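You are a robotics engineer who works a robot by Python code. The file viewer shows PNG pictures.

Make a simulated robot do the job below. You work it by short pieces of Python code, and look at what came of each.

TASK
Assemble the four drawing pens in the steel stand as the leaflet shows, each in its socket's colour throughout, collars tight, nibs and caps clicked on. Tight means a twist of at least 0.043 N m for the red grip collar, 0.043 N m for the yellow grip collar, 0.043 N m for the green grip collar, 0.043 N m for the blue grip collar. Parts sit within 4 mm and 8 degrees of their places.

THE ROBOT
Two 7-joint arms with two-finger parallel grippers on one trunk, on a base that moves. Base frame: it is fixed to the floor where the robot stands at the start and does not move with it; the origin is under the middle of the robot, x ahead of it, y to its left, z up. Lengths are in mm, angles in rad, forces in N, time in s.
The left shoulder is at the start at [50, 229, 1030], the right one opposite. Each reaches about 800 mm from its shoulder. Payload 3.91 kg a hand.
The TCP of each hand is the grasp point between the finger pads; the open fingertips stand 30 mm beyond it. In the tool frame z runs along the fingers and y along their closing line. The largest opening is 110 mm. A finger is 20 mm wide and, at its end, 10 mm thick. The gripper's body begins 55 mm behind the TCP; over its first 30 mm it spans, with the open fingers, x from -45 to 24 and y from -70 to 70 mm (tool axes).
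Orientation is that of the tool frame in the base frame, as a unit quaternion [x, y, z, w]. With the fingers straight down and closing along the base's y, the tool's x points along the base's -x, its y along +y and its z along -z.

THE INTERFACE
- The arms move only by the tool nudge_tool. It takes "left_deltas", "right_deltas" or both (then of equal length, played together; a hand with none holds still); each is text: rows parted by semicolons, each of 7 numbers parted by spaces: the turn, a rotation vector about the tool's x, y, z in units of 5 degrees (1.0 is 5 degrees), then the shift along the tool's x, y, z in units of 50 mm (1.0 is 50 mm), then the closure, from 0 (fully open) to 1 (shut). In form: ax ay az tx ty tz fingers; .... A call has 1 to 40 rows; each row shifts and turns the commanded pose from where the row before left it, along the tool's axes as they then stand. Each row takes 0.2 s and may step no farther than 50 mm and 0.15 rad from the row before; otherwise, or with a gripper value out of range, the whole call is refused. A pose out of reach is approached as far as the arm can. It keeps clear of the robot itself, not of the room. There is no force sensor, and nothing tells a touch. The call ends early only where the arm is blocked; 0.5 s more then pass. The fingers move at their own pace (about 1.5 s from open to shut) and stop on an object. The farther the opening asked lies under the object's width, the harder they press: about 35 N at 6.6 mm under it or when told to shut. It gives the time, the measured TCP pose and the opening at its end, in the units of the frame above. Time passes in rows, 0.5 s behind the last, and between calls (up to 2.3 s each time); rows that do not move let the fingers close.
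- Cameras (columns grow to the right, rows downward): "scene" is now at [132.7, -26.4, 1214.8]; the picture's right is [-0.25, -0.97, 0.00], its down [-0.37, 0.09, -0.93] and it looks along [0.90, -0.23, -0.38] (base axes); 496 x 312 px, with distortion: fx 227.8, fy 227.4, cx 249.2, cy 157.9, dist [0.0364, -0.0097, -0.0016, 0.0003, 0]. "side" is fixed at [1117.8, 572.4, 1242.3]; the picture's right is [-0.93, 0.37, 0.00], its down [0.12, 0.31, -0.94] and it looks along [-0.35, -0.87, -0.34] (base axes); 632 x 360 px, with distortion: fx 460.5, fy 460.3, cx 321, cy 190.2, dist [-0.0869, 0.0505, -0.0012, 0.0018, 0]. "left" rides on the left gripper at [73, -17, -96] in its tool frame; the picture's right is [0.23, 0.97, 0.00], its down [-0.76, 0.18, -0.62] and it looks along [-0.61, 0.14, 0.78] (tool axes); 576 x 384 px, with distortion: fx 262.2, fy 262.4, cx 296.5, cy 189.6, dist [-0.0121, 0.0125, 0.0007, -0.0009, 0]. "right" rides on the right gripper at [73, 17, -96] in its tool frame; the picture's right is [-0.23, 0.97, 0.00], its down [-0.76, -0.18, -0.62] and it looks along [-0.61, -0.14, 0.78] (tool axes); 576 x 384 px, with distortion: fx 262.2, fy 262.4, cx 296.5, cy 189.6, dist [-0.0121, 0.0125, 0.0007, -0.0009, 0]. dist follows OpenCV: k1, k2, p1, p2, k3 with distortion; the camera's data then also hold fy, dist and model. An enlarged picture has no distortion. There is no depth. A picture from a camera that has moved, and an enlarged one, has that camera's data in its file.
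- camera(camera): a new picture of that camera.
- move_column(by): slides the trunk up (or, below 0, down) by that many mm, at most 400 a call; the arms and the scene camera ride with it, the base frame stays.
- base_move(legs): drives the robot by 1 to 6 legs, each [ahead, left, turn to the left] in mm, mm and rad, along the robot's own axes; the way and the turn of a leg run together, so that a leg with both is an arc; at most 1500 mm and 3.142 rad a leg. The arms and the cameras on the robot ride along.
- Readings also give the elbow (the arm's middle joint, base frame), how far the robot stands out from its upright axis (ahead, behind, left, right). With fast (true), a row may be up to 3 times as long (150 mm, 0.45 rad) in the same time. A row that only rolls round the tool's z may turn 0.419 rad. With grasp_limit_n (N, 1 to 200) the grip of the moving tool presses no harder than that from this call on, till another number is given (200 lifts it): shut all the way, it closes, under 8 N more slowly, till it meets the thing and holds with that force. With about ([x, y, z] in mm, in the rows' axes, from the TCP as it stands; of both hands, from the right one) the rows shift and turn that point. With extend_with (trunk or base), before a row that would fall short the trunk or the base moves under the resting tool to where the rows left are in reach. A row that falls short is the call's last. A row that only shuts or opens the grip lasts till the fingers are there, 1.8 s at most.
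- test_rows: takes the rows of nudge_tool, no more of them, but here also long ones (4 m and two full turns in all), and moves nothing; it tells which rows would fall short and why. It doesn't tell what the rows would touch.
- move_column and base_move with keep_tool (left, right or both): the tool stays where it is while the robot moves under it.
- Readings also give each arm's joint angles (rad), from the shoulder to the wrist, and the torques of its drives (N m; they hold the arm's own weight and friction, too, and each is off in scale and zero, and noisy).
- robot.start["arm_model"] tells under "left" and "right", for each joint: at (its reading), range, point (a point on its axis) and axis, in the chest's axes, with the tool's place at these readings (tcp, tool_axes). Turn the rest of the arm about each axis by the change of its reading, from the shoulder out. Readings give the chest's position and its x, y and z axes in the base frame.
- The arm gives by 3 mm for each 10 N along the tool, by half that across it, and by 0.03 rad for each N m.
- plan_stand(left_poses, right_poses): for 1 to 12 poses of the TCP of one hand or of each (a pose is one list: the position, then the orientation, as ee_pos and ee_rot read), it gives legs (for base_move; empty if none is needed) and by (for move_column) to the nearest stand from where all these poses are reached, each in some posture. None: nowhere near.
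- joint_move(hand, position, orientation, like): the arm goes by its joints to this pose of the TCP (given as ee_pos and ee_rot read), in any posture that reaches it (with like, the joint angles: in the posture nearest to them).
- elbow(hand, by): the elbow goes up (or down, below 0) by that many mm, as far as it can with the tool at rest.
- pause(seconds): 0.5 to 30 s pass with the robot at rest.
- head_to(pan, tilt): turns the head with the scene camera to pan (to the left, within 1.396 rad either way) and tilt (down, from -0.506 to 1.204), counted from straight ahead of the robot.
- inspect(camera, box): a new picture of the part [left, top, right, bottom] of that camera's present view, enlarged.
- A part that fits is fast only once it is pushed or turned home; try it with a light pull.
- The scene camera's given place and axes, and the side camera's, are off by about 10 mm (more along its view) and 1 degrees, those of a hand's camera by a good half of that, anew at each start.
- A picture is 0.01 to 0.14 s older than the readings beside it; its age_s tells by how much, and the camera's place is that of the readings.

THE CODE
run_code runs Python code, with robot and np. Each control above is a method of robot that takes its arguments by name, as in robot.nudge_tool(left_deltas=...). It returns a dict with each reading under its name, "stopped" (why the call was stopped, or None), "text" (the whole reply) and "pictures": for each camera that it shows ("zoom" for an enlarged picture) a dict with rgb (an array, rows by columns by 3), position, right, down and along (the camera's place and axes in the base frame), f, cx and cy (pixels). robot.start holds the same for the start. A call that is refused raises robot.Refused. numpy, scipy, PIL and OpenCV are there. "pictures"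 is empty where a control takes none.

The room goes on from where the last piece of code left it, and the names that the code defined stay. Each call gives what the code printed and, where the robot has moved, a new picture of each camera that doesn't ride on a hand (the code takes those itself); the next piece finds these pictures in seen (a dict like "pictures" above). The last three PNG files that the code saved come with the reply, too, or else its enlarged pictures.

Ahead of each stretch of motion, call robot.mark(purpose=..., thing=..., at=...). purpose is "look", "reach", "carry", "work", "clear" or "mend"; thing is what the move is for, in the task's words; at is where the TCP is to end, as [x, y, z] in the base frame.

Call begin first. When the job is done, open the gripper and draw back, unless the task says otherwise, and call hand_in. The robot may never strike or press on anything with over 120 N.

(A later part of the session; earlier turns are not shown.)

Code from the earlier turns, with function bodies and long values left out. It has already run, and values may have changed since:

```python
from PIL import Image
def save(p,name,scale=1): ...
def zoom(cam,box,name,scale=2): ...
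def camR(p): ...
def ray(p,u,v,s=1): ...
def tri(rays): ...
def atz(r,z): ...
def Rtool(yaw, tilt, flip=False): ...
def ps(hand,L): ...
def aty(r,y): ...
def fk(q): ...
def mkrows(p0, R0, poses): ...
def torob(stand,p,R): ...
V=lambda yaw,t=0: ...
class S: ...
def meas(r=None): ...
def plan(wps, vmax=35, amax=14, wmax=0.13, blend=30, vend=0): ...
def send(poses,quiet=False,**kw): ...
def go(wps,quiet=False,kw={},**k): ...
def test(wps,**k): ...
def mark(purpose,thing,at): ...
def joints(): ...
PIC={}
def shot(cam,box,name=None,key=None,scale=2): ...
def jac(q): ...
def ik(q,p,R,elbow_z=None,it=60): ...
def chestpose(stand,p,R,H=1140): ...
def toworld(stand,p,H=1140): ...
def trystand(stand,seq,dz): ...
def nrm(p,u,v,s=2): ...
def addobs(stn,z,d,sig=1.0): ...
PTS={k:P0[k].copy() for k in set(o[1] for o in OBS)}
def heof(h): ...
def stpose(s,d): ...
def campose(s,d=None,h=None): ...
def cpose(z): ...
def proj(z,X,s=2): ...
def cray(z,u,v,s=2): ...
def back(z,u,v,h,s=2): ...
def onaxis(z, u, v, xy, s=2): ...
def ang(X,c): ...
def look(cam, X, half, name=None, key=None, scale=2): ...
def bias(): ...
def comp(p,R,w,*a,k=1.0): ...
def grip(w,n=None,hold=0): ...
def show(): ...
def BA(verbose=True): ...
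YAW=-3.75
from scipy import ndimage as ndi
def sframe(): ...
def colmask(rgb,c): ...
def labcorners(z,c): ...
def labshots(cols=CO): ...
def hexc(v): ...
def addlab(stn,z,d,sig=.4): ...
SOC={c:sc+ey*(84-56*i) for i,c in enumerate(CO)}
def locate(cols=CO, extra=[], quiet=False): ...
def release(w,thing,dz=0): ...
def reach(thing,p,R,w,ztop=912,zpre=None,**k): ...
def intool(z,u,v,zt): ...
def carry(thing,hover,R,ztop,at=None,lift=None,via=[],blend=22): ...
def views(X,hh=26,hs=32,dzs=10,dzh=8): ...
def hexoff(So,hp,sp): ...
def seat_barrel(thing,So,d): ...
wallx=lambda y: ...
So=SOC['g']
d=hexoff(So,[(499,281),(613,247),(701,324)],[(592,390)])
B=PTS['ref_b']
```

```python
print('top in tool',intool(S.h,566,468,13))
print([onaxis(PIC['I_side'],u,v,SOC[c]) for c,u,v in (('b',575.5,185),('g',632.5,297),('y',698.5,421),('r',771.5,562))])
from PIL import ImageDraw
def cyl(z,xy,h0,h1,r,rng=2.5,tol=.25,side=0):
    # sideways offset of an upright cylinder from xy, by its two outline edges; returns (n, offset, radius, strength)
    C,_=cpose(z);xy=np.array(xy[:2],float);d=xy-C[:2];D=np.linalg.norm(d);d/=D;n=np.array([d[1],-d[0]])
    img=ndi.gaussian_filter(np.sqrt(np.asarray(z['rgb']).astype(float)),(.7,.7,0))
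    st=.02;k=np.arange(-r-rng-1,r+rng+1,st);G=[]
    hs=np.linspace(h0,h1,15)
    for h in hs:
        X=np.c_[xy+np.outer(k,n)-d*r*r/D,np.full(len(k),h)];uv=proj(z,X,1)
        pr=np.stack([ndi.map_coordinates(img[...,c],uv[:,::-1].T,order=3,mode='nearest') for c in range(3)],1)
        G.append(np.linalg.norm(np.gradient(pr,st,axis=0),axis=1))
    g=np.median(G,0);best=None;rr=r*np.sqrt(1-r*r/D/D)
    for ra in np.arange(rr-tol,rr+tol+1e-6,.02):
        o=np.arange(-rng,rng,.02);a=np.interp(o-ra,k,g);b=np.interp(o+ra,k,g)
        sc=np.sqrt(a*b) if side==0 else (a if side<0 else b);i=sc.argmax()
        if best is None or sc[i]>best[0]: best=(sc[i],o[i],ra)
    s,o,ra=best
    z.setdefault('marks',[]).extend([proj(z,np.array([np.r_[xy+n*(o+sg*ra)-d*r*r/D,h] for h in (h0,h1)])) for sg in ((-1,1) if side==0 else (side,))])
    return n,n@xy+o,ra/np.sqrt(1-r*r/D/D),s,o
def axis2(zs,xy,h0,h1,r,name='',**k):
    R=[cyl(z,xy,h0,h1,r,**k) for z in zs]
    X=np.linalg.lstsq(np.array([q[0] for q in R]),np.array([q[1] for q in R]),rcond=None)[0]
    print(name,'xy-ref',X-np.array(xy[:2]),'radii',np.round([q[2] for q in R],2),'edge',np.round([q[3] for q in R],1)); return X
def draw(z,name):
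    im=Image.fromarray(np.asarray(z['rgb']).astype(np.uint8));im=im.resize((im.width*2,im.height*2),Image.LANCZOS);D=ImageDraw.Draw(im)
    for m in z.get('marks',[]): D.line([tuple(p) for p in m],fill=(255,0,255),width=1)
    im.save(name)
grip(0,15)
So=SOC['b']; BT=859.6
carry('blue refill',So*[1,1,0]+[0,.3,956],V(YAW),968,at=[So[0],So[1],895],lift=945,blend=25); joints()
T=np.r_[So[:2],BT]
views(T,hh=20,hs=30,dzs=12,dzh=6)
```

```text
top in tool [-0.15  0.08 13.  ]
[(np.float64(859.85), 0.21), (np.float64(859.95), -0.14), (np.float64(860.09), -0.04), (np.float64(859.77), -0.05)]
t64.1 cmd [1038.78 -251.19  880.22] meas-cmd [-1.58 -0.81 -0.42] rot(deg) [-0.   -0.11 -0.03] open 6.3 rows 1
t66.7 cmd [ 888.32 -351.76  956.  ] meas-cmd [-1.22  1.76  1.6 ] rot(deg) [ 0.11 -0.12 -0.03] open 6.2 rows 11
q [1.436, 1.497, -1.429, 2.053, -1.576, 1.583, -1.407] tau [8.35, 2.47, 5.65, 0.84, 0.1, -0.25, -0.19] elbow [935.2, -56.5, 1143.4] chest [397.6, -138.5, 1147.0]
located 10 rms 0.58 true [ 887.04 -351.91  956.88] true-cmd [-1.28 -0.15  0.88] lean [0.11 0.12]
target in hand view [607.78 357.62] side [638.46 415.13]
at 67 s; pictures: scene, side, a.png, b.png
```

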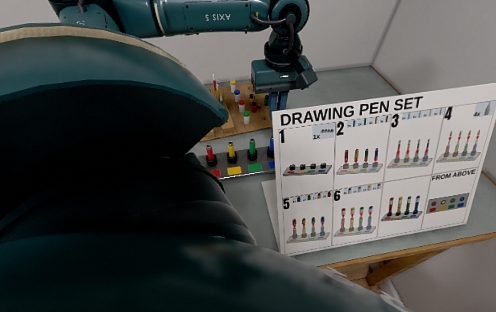

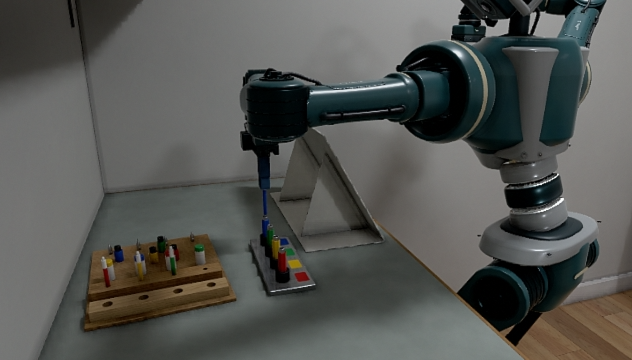

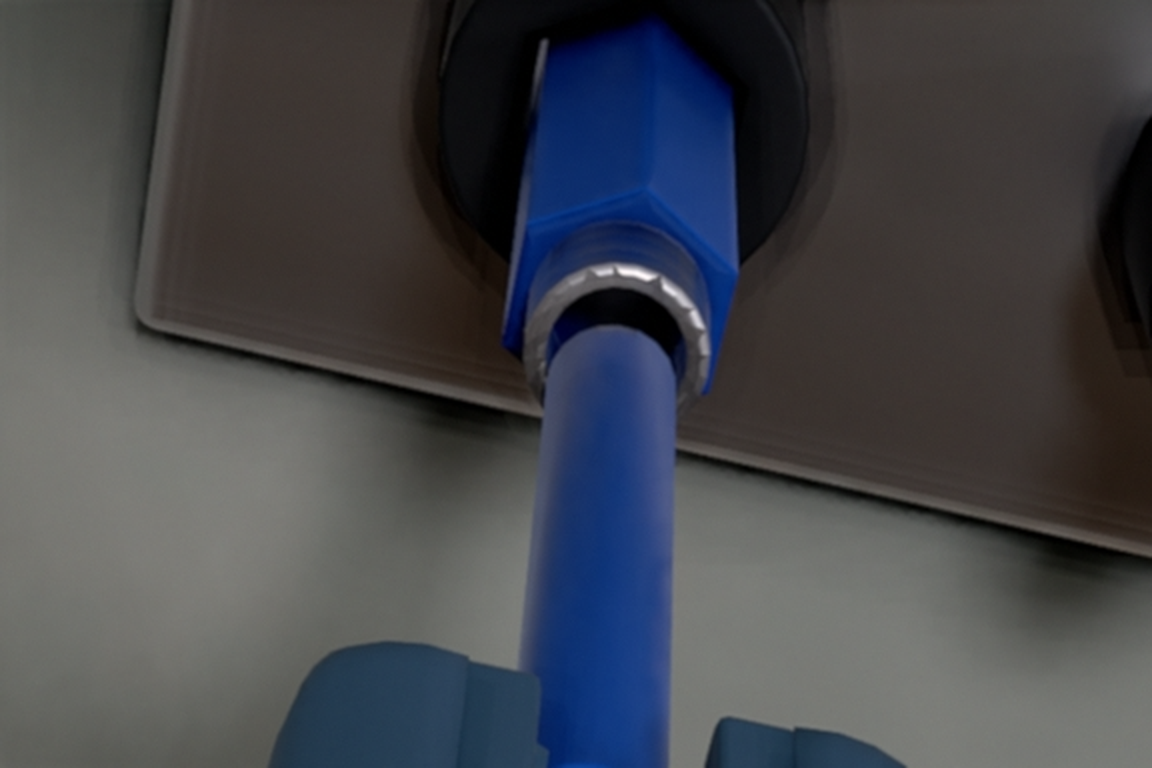

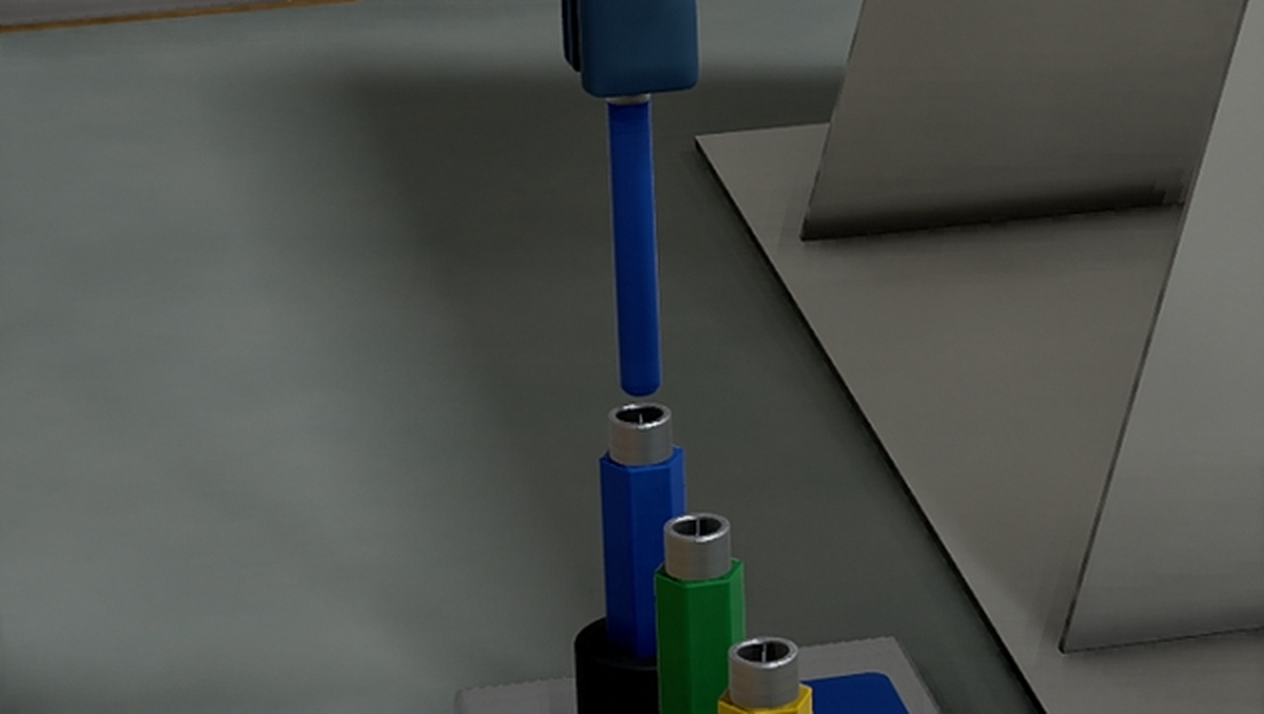

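```python
def refill_off(So,zb=865):
    zs=[S.h,S.s]
    for z in zs: z['marks']=[]
    a=axis2(zs,So,BT-6,BT-1,5.9,'neck',tol=.2)
    b=axis2(zs,So,zb+4,zb+14,3.8,'refill low')
    c=axis2(zs,So,zb+30,zb+42,3.8,'refill high')
    lean=(c-b)/27; e=b-lean*9-a
    print('offset at tip',e,'lean deg',np.degrees(lean)); draw(S.h,'a.png');draw(S.s,'b.png'); return e,lean
e,lean=refill_off(So)
print(onaxis(S.s,640,396,So))
```

```text
neck xy-ref [-0.35  0.43] radii [5.98 5.7 ] edge [26.2  1.1]
refill low xy-ref [-0.41  0.26] radii [4.05 3.57] edge [8.5 8. ]
refill high xy-ref [-0.39  0.18] radii [3.99 3.57] edge [10.1  7.2]
offset at tip [-0.07 -0.14] lean deg [ 0.05 -0.17]
(np.float64(863.45), 0.43)
at 67 s; pictures: a.png, b.png
```

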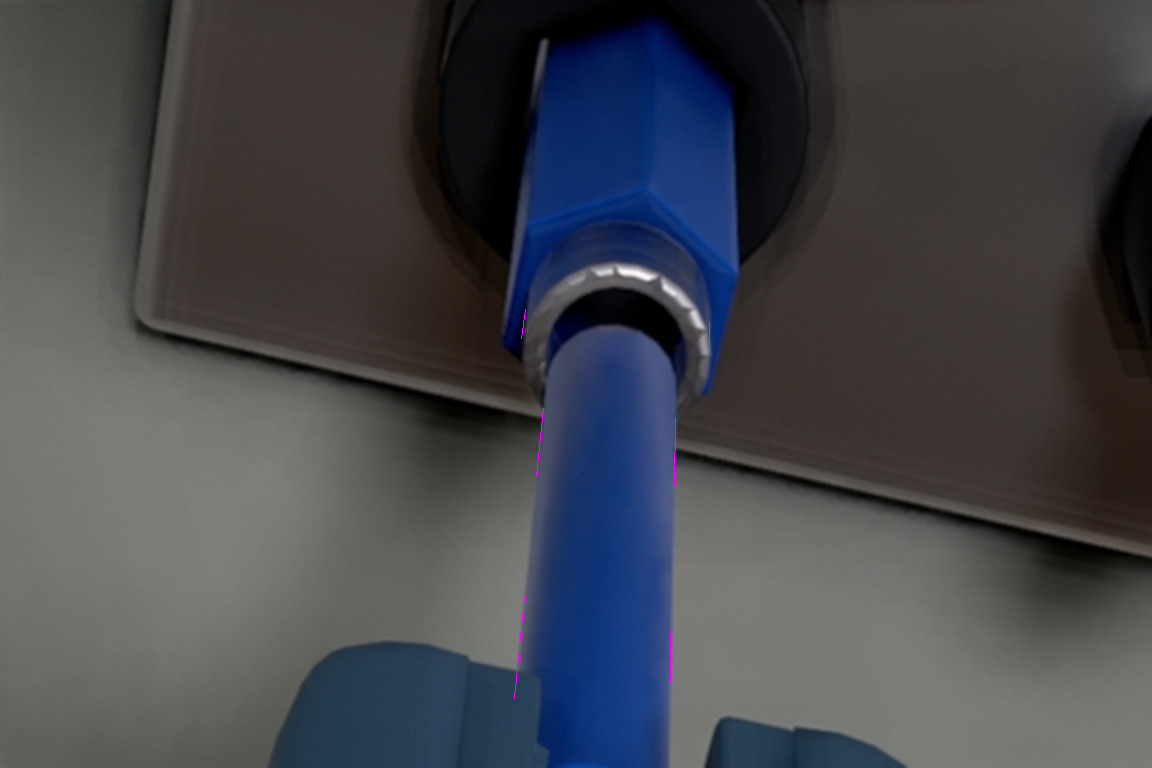

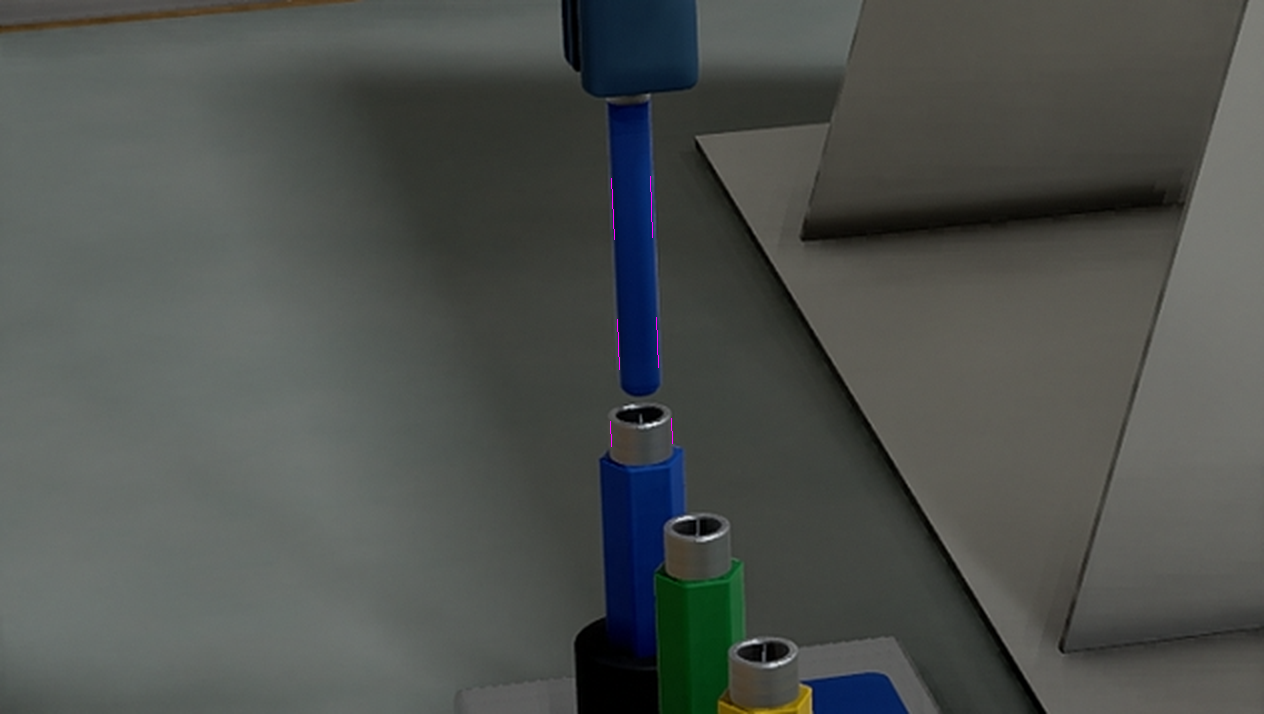

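```python
mark('carry','blue refill',[So[0],So[1],894])
go([(S.p+[-e[0],-e[1],-2.5],S.R,0,6),(S.p+[-e[0],-e[1],-10],S.R,0,6),(S.p+[-e[0]-.2,-e[1],-63],S.R,0,14)],amax=5,blend=1); joints()
views(T,hh=20,hs=30,dzs=8,dzh=8)
```

```text
t68.6 cmd [ 888.19 -351.62  893.  ] meas-cmd [-0.19  0.02  1.3 ] rot(deg) [-0.   -0.11 -0.03] open 6.2 rows 8
q [1.309, 1.482, -1.506, 2.03, -1.679, 1.405, -1.403] tau [7.76, 2.73, 5.09, 1.58, -0.01, -0.19, -0.1] elbow [936.0, -60.6, 1134.6] chest [397.5, -138.4, 1147.0]
located 16 rms 0.52 true [ 888.13 -351.33  894.36] true-cmd [-0.06  0.29  1.36] lean [0.04 0.08]
target in hand view [575.49 305.22] side [637.46 395.33]
at 69 s; pictures: scene, side, a.png, b.png
```

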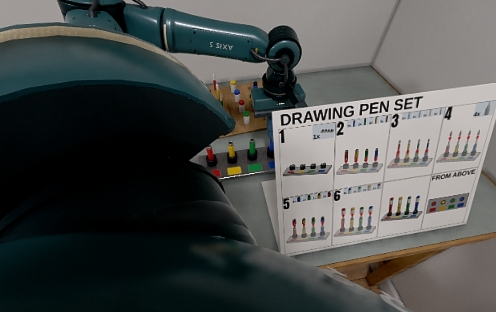

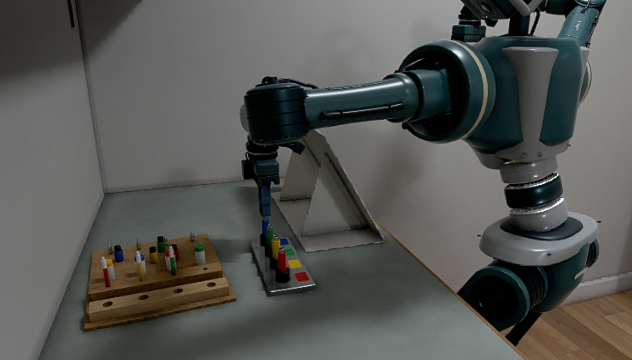

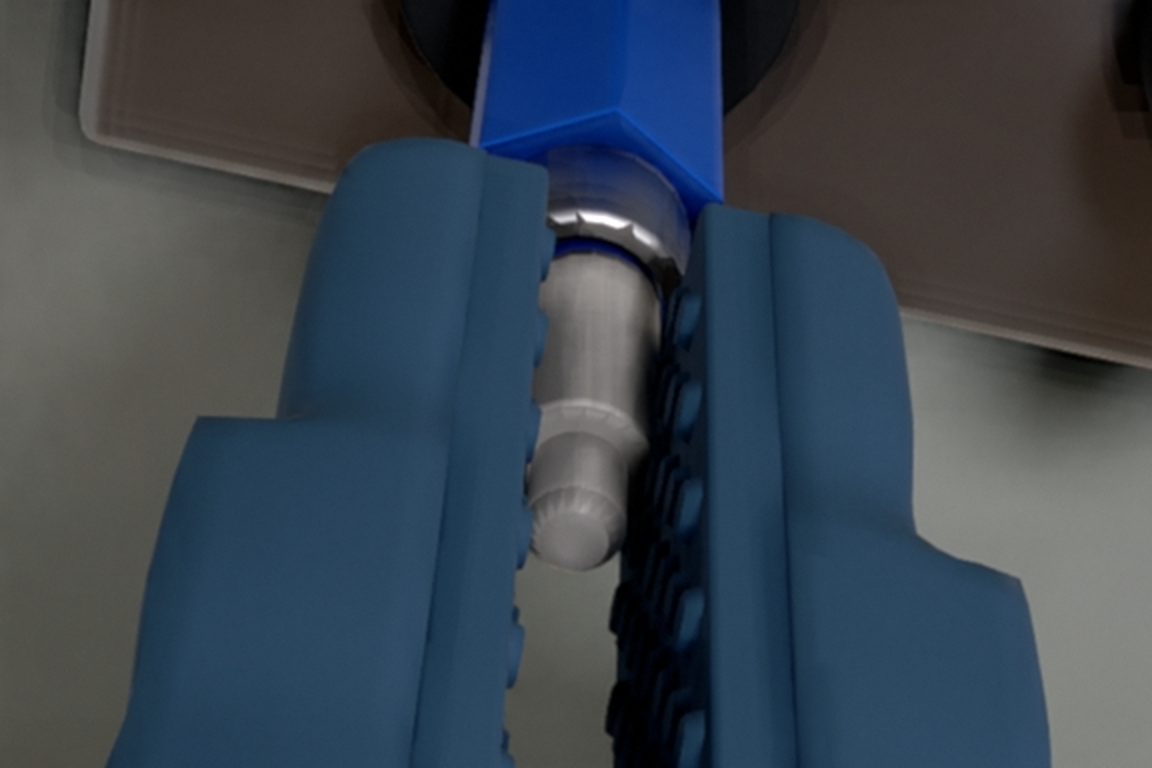

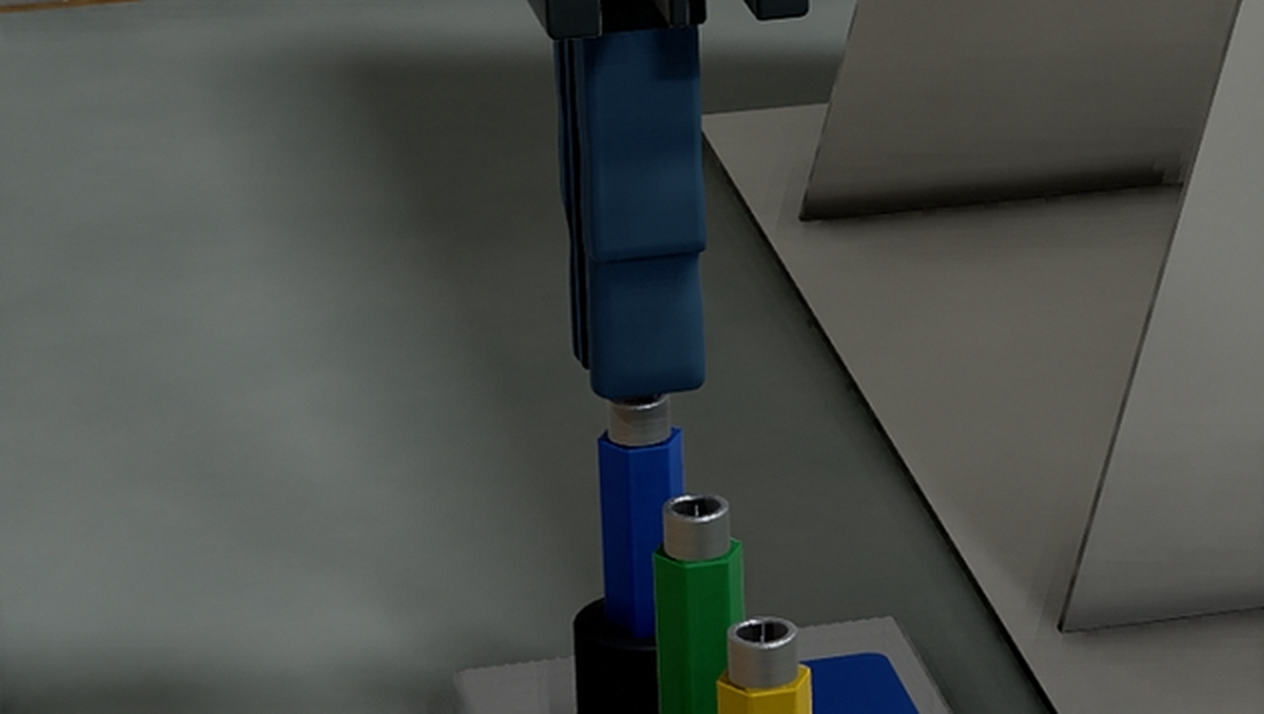

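```python
release(26,'blue refill')
B=PTS['ref_g']
reach('green refill',[B[0],B[1]+.4,880.2],V(YAW),26,ztop=934,zpre=922); joints()
S.h=look('left',B+[0,0,-12],24,'a.png'); print(proj(S.h,B))
S.s=look('side',SOC['b']+[0,0,50],30,'b.png')
```

```text
t72.3 cmd [1098.85 -249.39  880.2 ] meas-cmd [-0.75 -1.21  1.4 ] rot(deg) [-0.   -0.11 -0.03] open 25.5 rows 13
q [1.196, 1.635, -1.452, 1.4, -1.503, 1.323, -2.203] tau [6.55, 5.6, 5.56, 0.56, 0.03, -0.15, -0.11] elbow [924.2, -14.7, 1144.8] chest [397.1, -138.8, 1140.6]
[570.3 492. ]
at 72 s; pictures: scene, side, a.png, b.png
```

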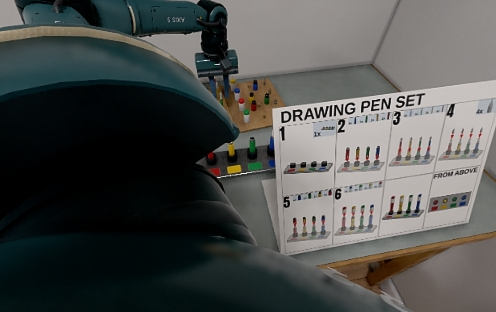

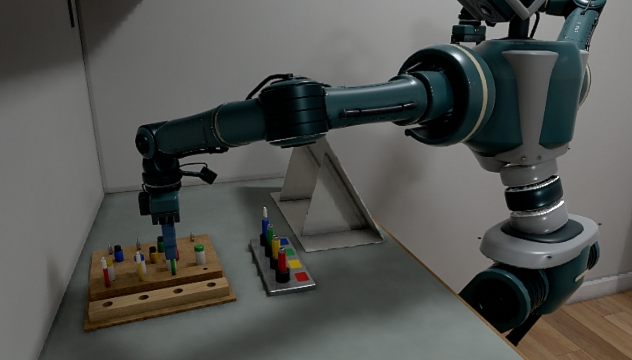

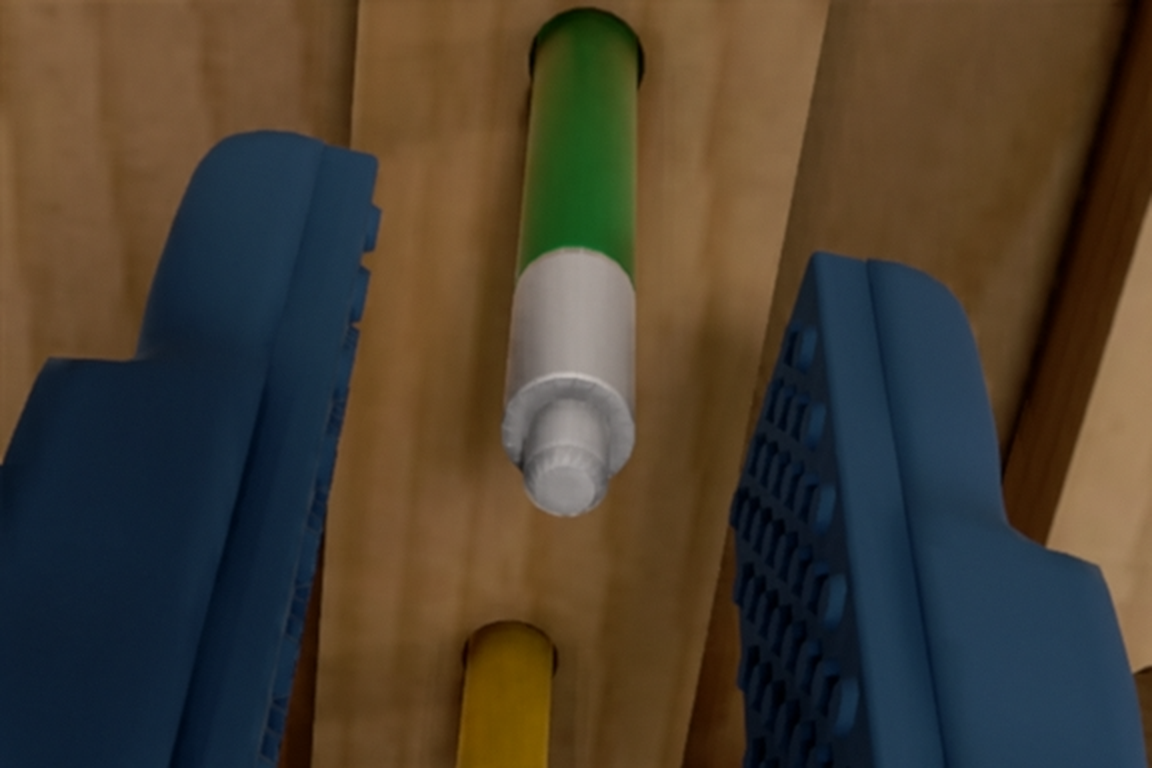

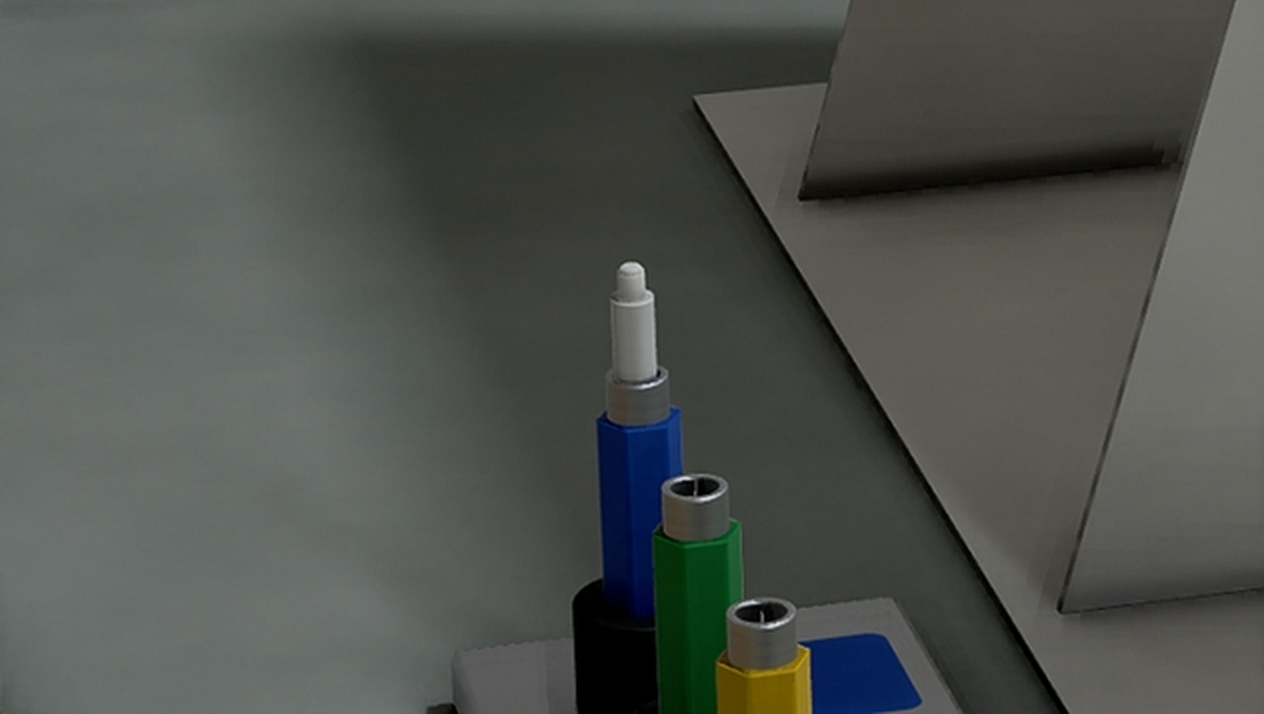

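```python
print('blue refill top',onaxis(S.s,630.5,265,SOC['b']),'shoulder',onaxis(S.s,632,296,SOC['b']),'top in tool',intool(S.h,566,486,13))
grip(0,15)
So=SOC['g'];T=np.r_[So[:2],BT]
carry('green refill',So*[1,1,0]+[0,.2,955.5],V(YAW),968,at=[So[0],So[1],894],lift=945,blend=25); joints()
views(T,hh=20,hs=30,dzs=12,dzh=6)
e,lean=refill_off(So)
```

```text
blue refill top (np.float64(881.7), -0.27) shoulder (np.float64(875.5), -0.23) top in tool [ 0.34  0.41 13.  ]
t73.7 cmd [1098.85 -249.39  880.2 ] meas-cmd [-0.75 -1.21  1.4 ] rot(deg) [-0.   -0.11 -0.03] open 6.8 rows 1
t76.5 cmd [ 892.08 -295.99  955.5 ] meas-cmd [-0.18 -0.61  1.1 ] rot(deg) [-0.01 -0.23 -0.15] open 6.8 rows 12
q [1.328, 1.7, -1.319, 2.175, -1.539, 1.562, -1.48] tau [5.81, 3.55, 5.16, 0.61, 0.12, -0.24, -0.18] elbow [917.9, 1.5, 1144.9] chest [397.2, -138.6, 1138.9]
located 14 rms 0.68 true [ 891.88 -296.34  956.58] true-cmd [-0.2  -0.35  1.08] lean [0.2  0.06]
target in hand view [572.43 348.36] side [637.91 417.19]
neck xy-ref [ 0.16 -0.1 ] radii [5.94 6.  ] edge [25.8  5.2]
refill low xy-ref [0.13 0.11] radii [4.01 3.57] edge [9.7 8.9]
refill high xy-ref [ 0.12 -0.03] radii [3.95 3.55] edge [8.9 7.6]
offset at tip [-0.02  0.27] lean deg [-0.03 -0.3 ]
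at 77 s; pictures: scene, side, a.png, b.png
```

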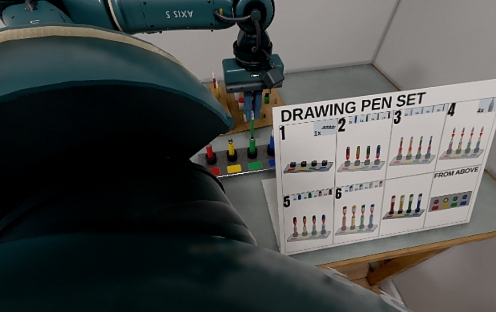

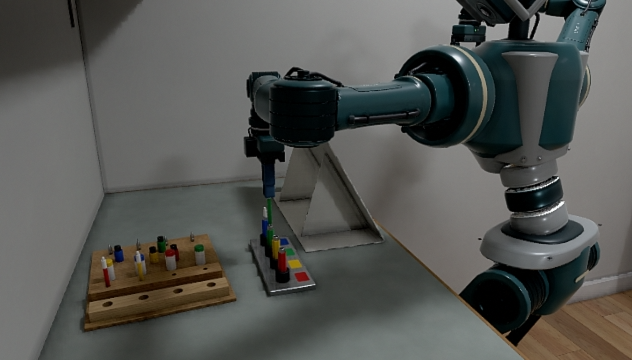

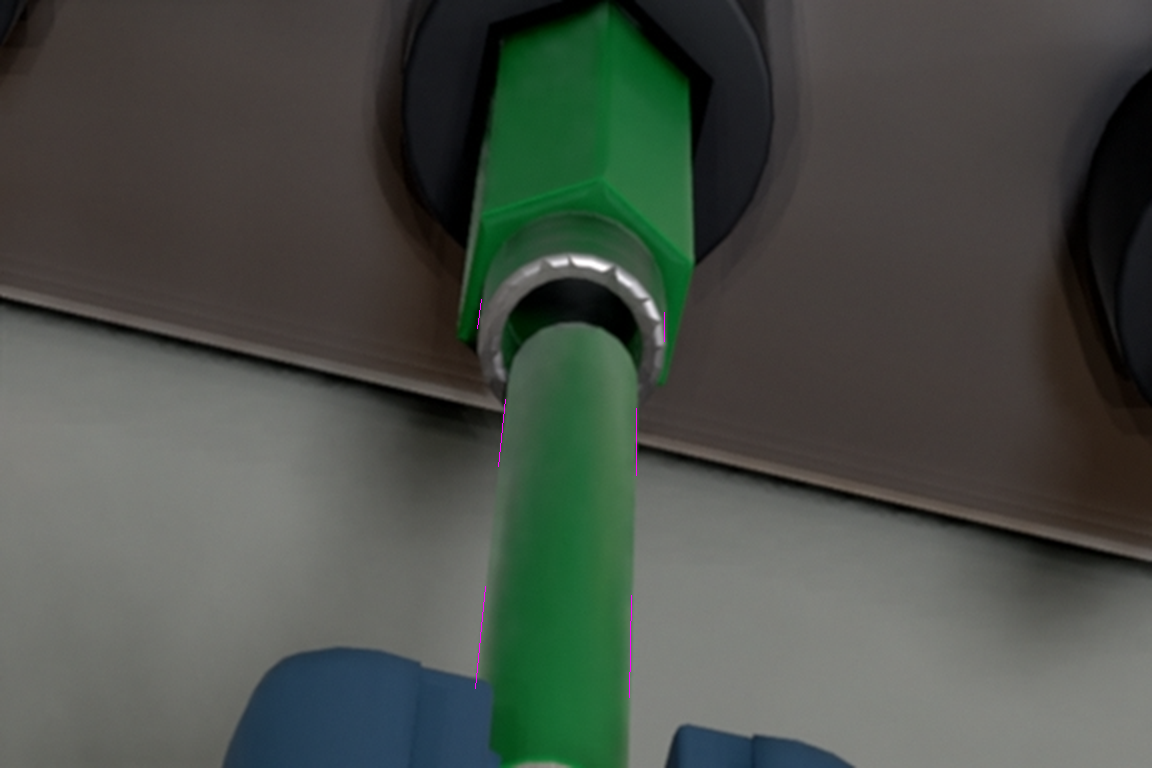

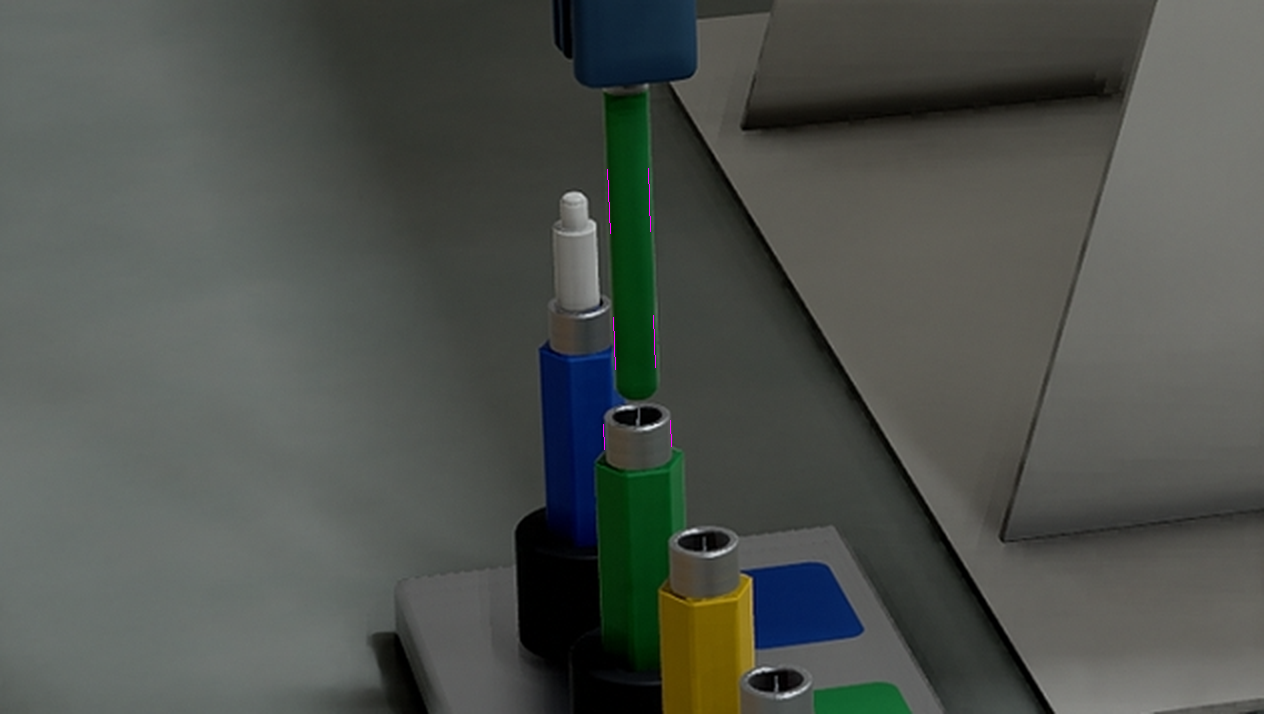

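```python
def seat_refill(thing,So,e,depth):
    mark('carry',thing,S.p-[0,0,depth])
    go([(S.p+[-e[0],-e[1],-2.],S.R,0,6),(S.p+[-e[0],-e[1],-10],S.R,0,6),(S.p+[-e[0],-e[1],-depth],S.R,0,14)],amax=5,blend=1); joints()
    b0=(S.tp-S.log[-2][0])[2]; locate(); give=(S.tp-S.p)[2]-b0; print('give',give)
    S.h=look('left',np.r_[So[:2],868],20,'c.png'); S.h['pose']=S.cam
    return give
g=seat_refill('green refill',So,e,62.5)
if g<2:
    PIC['J_b']=look('left',np.r_[SOC['b'][:2],872],14); PIC['J_b']['pose']=S.cam
    release(26,'green refill')
    B=PTS['ref_y']
    reach('yellow refill',[B[0],B[1]+.5,880.2],V(YAW),26,ztop=934,zpre=922); joints()
    S.h=look('left',B+[0,0,-12],24,'a.png'); print(proj(S.h,B))
    S.s=look('side',SOC['g']+[0,0,50],30,'b.png')
```

```text
t78.4 cmd [ 892.1  -296.26  893.  ] meas-cmd [-0.8   0.36  1.  ] rot(deg) [-0.01 -0.23 -0.15] open 6.8 rows 8
q [1.208, 1.677, -1.428, 2.159, -1.662, 1.37, -1.466] tau [5.2, 3.48, 4.49, 1.41, 0.05, -0.31, -0.08] elbow [921.8, -6.2, 1148.2] chest [396.9, -138.4, 1139.0]
located 14 rms 0.59 true [ 891.6  -296.15  894.62] true-cmd [-0.5   0.11  1.62] lean [0.19 0.06]
give 0.5398787075331484
t82.5 cmd [1158.57 -247.52  880.2 ] meas-cmd [ 0.73 -0.68 -0.6 ] rot(deg) [-0.11  0.12  0.08] open 25.9 rows 14
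q [1.204, 1.497, -1.419, 1.044, -1.484, 1.374, -2.424] tau [8.2, 5.64, 4.97, 0.57, 0.0, -0.14, -0.08] elbow [937.3, -55.8, 1128.1] chest [398.7, -136.8, 1139.5]
[570.36 491.2 ]
at 83 s; pictures: scene, side, c.png, a.png, b.png
```

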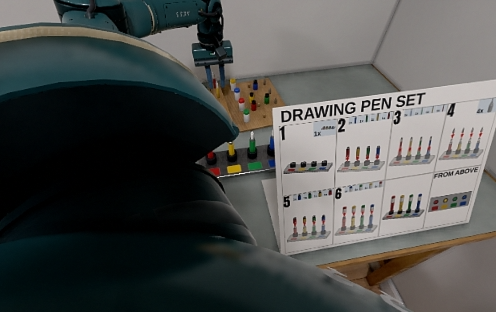

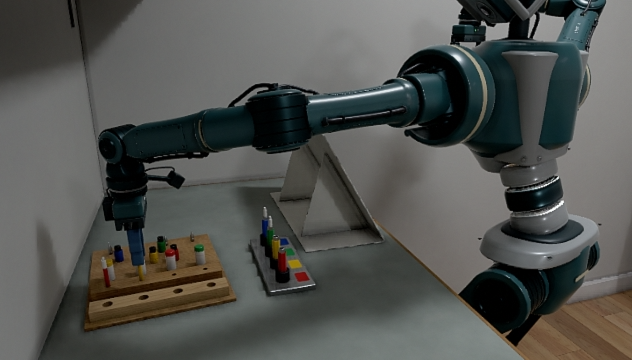

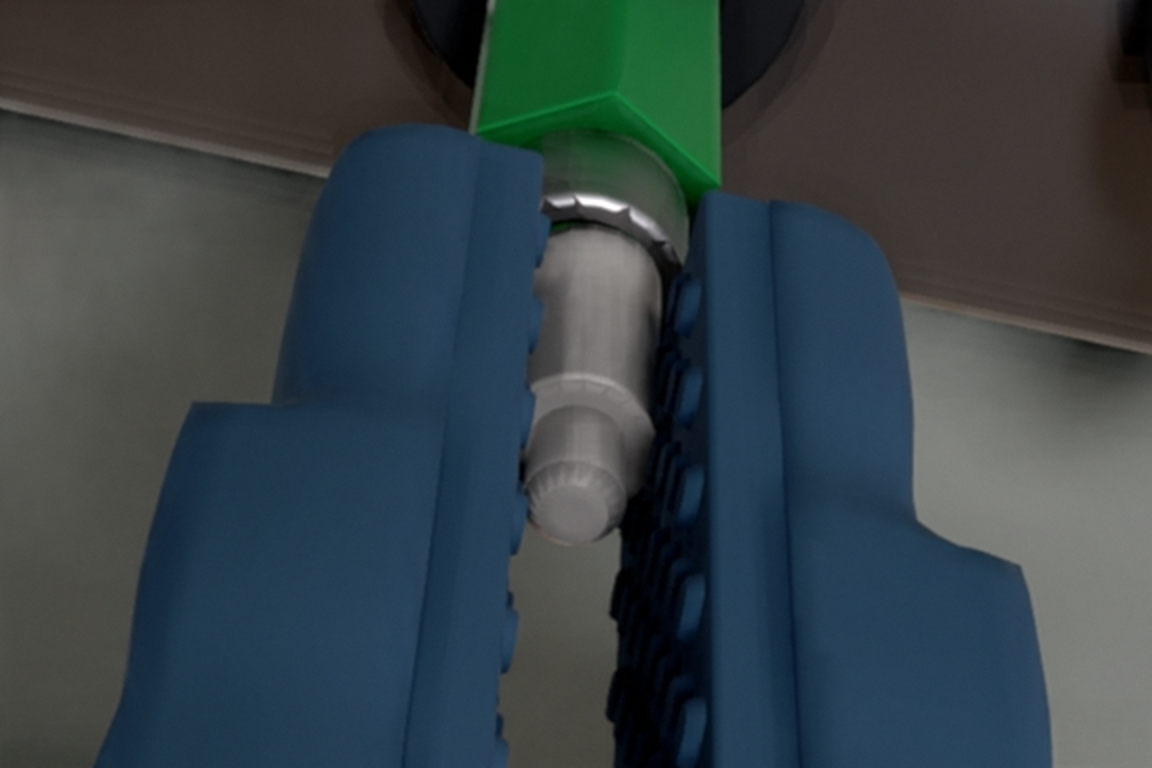

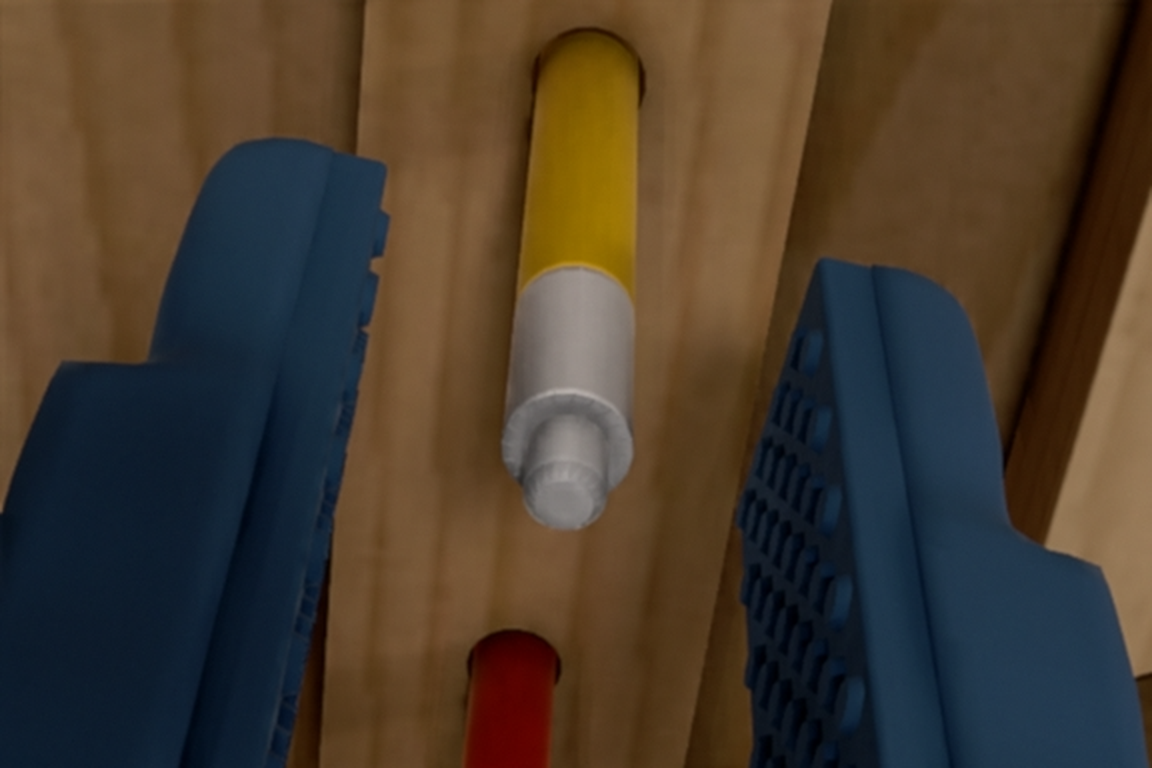

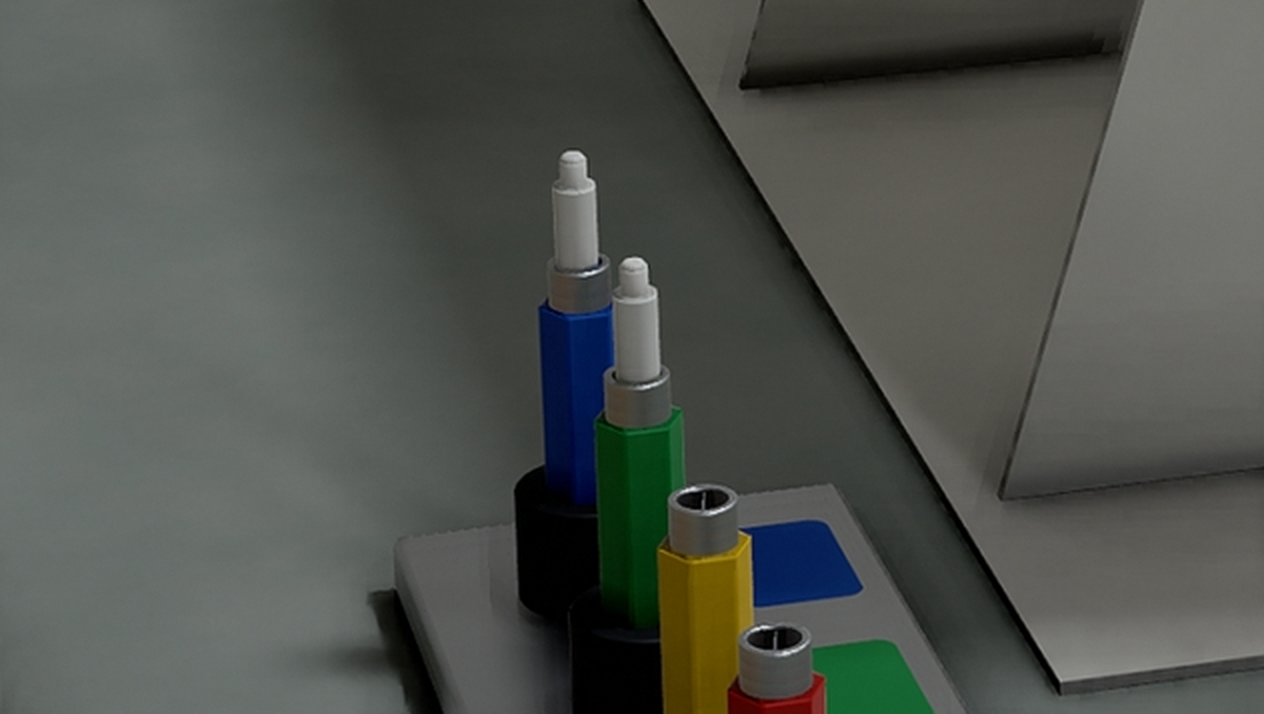

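```python
print('green refill top',onaxis(S.s,633.5,260,SOC['g']),'top in tool',intool(S.h,564,499,12.5))
grip(0,15)
So=SOC['y'];T=np.r_[So[:2],BT]
carry('yellow refill',So*[1,1,0]+[0,.1,955],V(YAW),968,at=[So[0],So[1],894],lift=945,blend=25); joints()
views(T,hh=20,hs=30,dzs=12,dzh=6)
e,lean=refill_off(So)
```

```text
green refill top (np.float64(881.95), 0.16) top in tool [-0.24 -0.03 12.5 ]
t84.1 cmd [1158.57 -247.52  880.2 ] meas-cmd [ 0.73 -0.98 -0.6 ] rot(deg) [-0.11  0.12  0.08] open 6.4 rows 1
t87.3 cmd [ 895.83 -240.22  955.  ] meas-cmd [-0.73  0.52 -0.6 ] rot(deg) [-0.11  0.    0.08] open 6.3 rows 14
q [1.388, 1.913, -1.41, 2.274, -1.531, 1.522, -1.595] tau [3.32, 2.32, 4.8, 0.56, 0.09, -0.24, -0.2] elbow [884.9, 61.6, 1159.1] chest [398.7, -136.9, 1139.2]
located 10 rms 0.73 true [ 895.43 -239.3   954.35] true-cmd [-0.41  0.92 -0.65] lean [-0.01 -0.08]
target in hand view [571.99 341.6 ] side [637.81 420.62]
neck xy-ref [0.19 0.1 ] radii [6.02 5.86] edge [15.7  4.6]
refill low xy-ref [0.36 1.01] radii [4.01 3.55] edge [17.5  7.4]
refill high xy-ref [-0.03  0.9 ] radii [3.95 3.83] edge [7.4 8.6]
offset at tip [0.29 0.95] lean deg [-0.81 -0.24]
at 87 s; pictures: scene, side, a.png, b.png
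```

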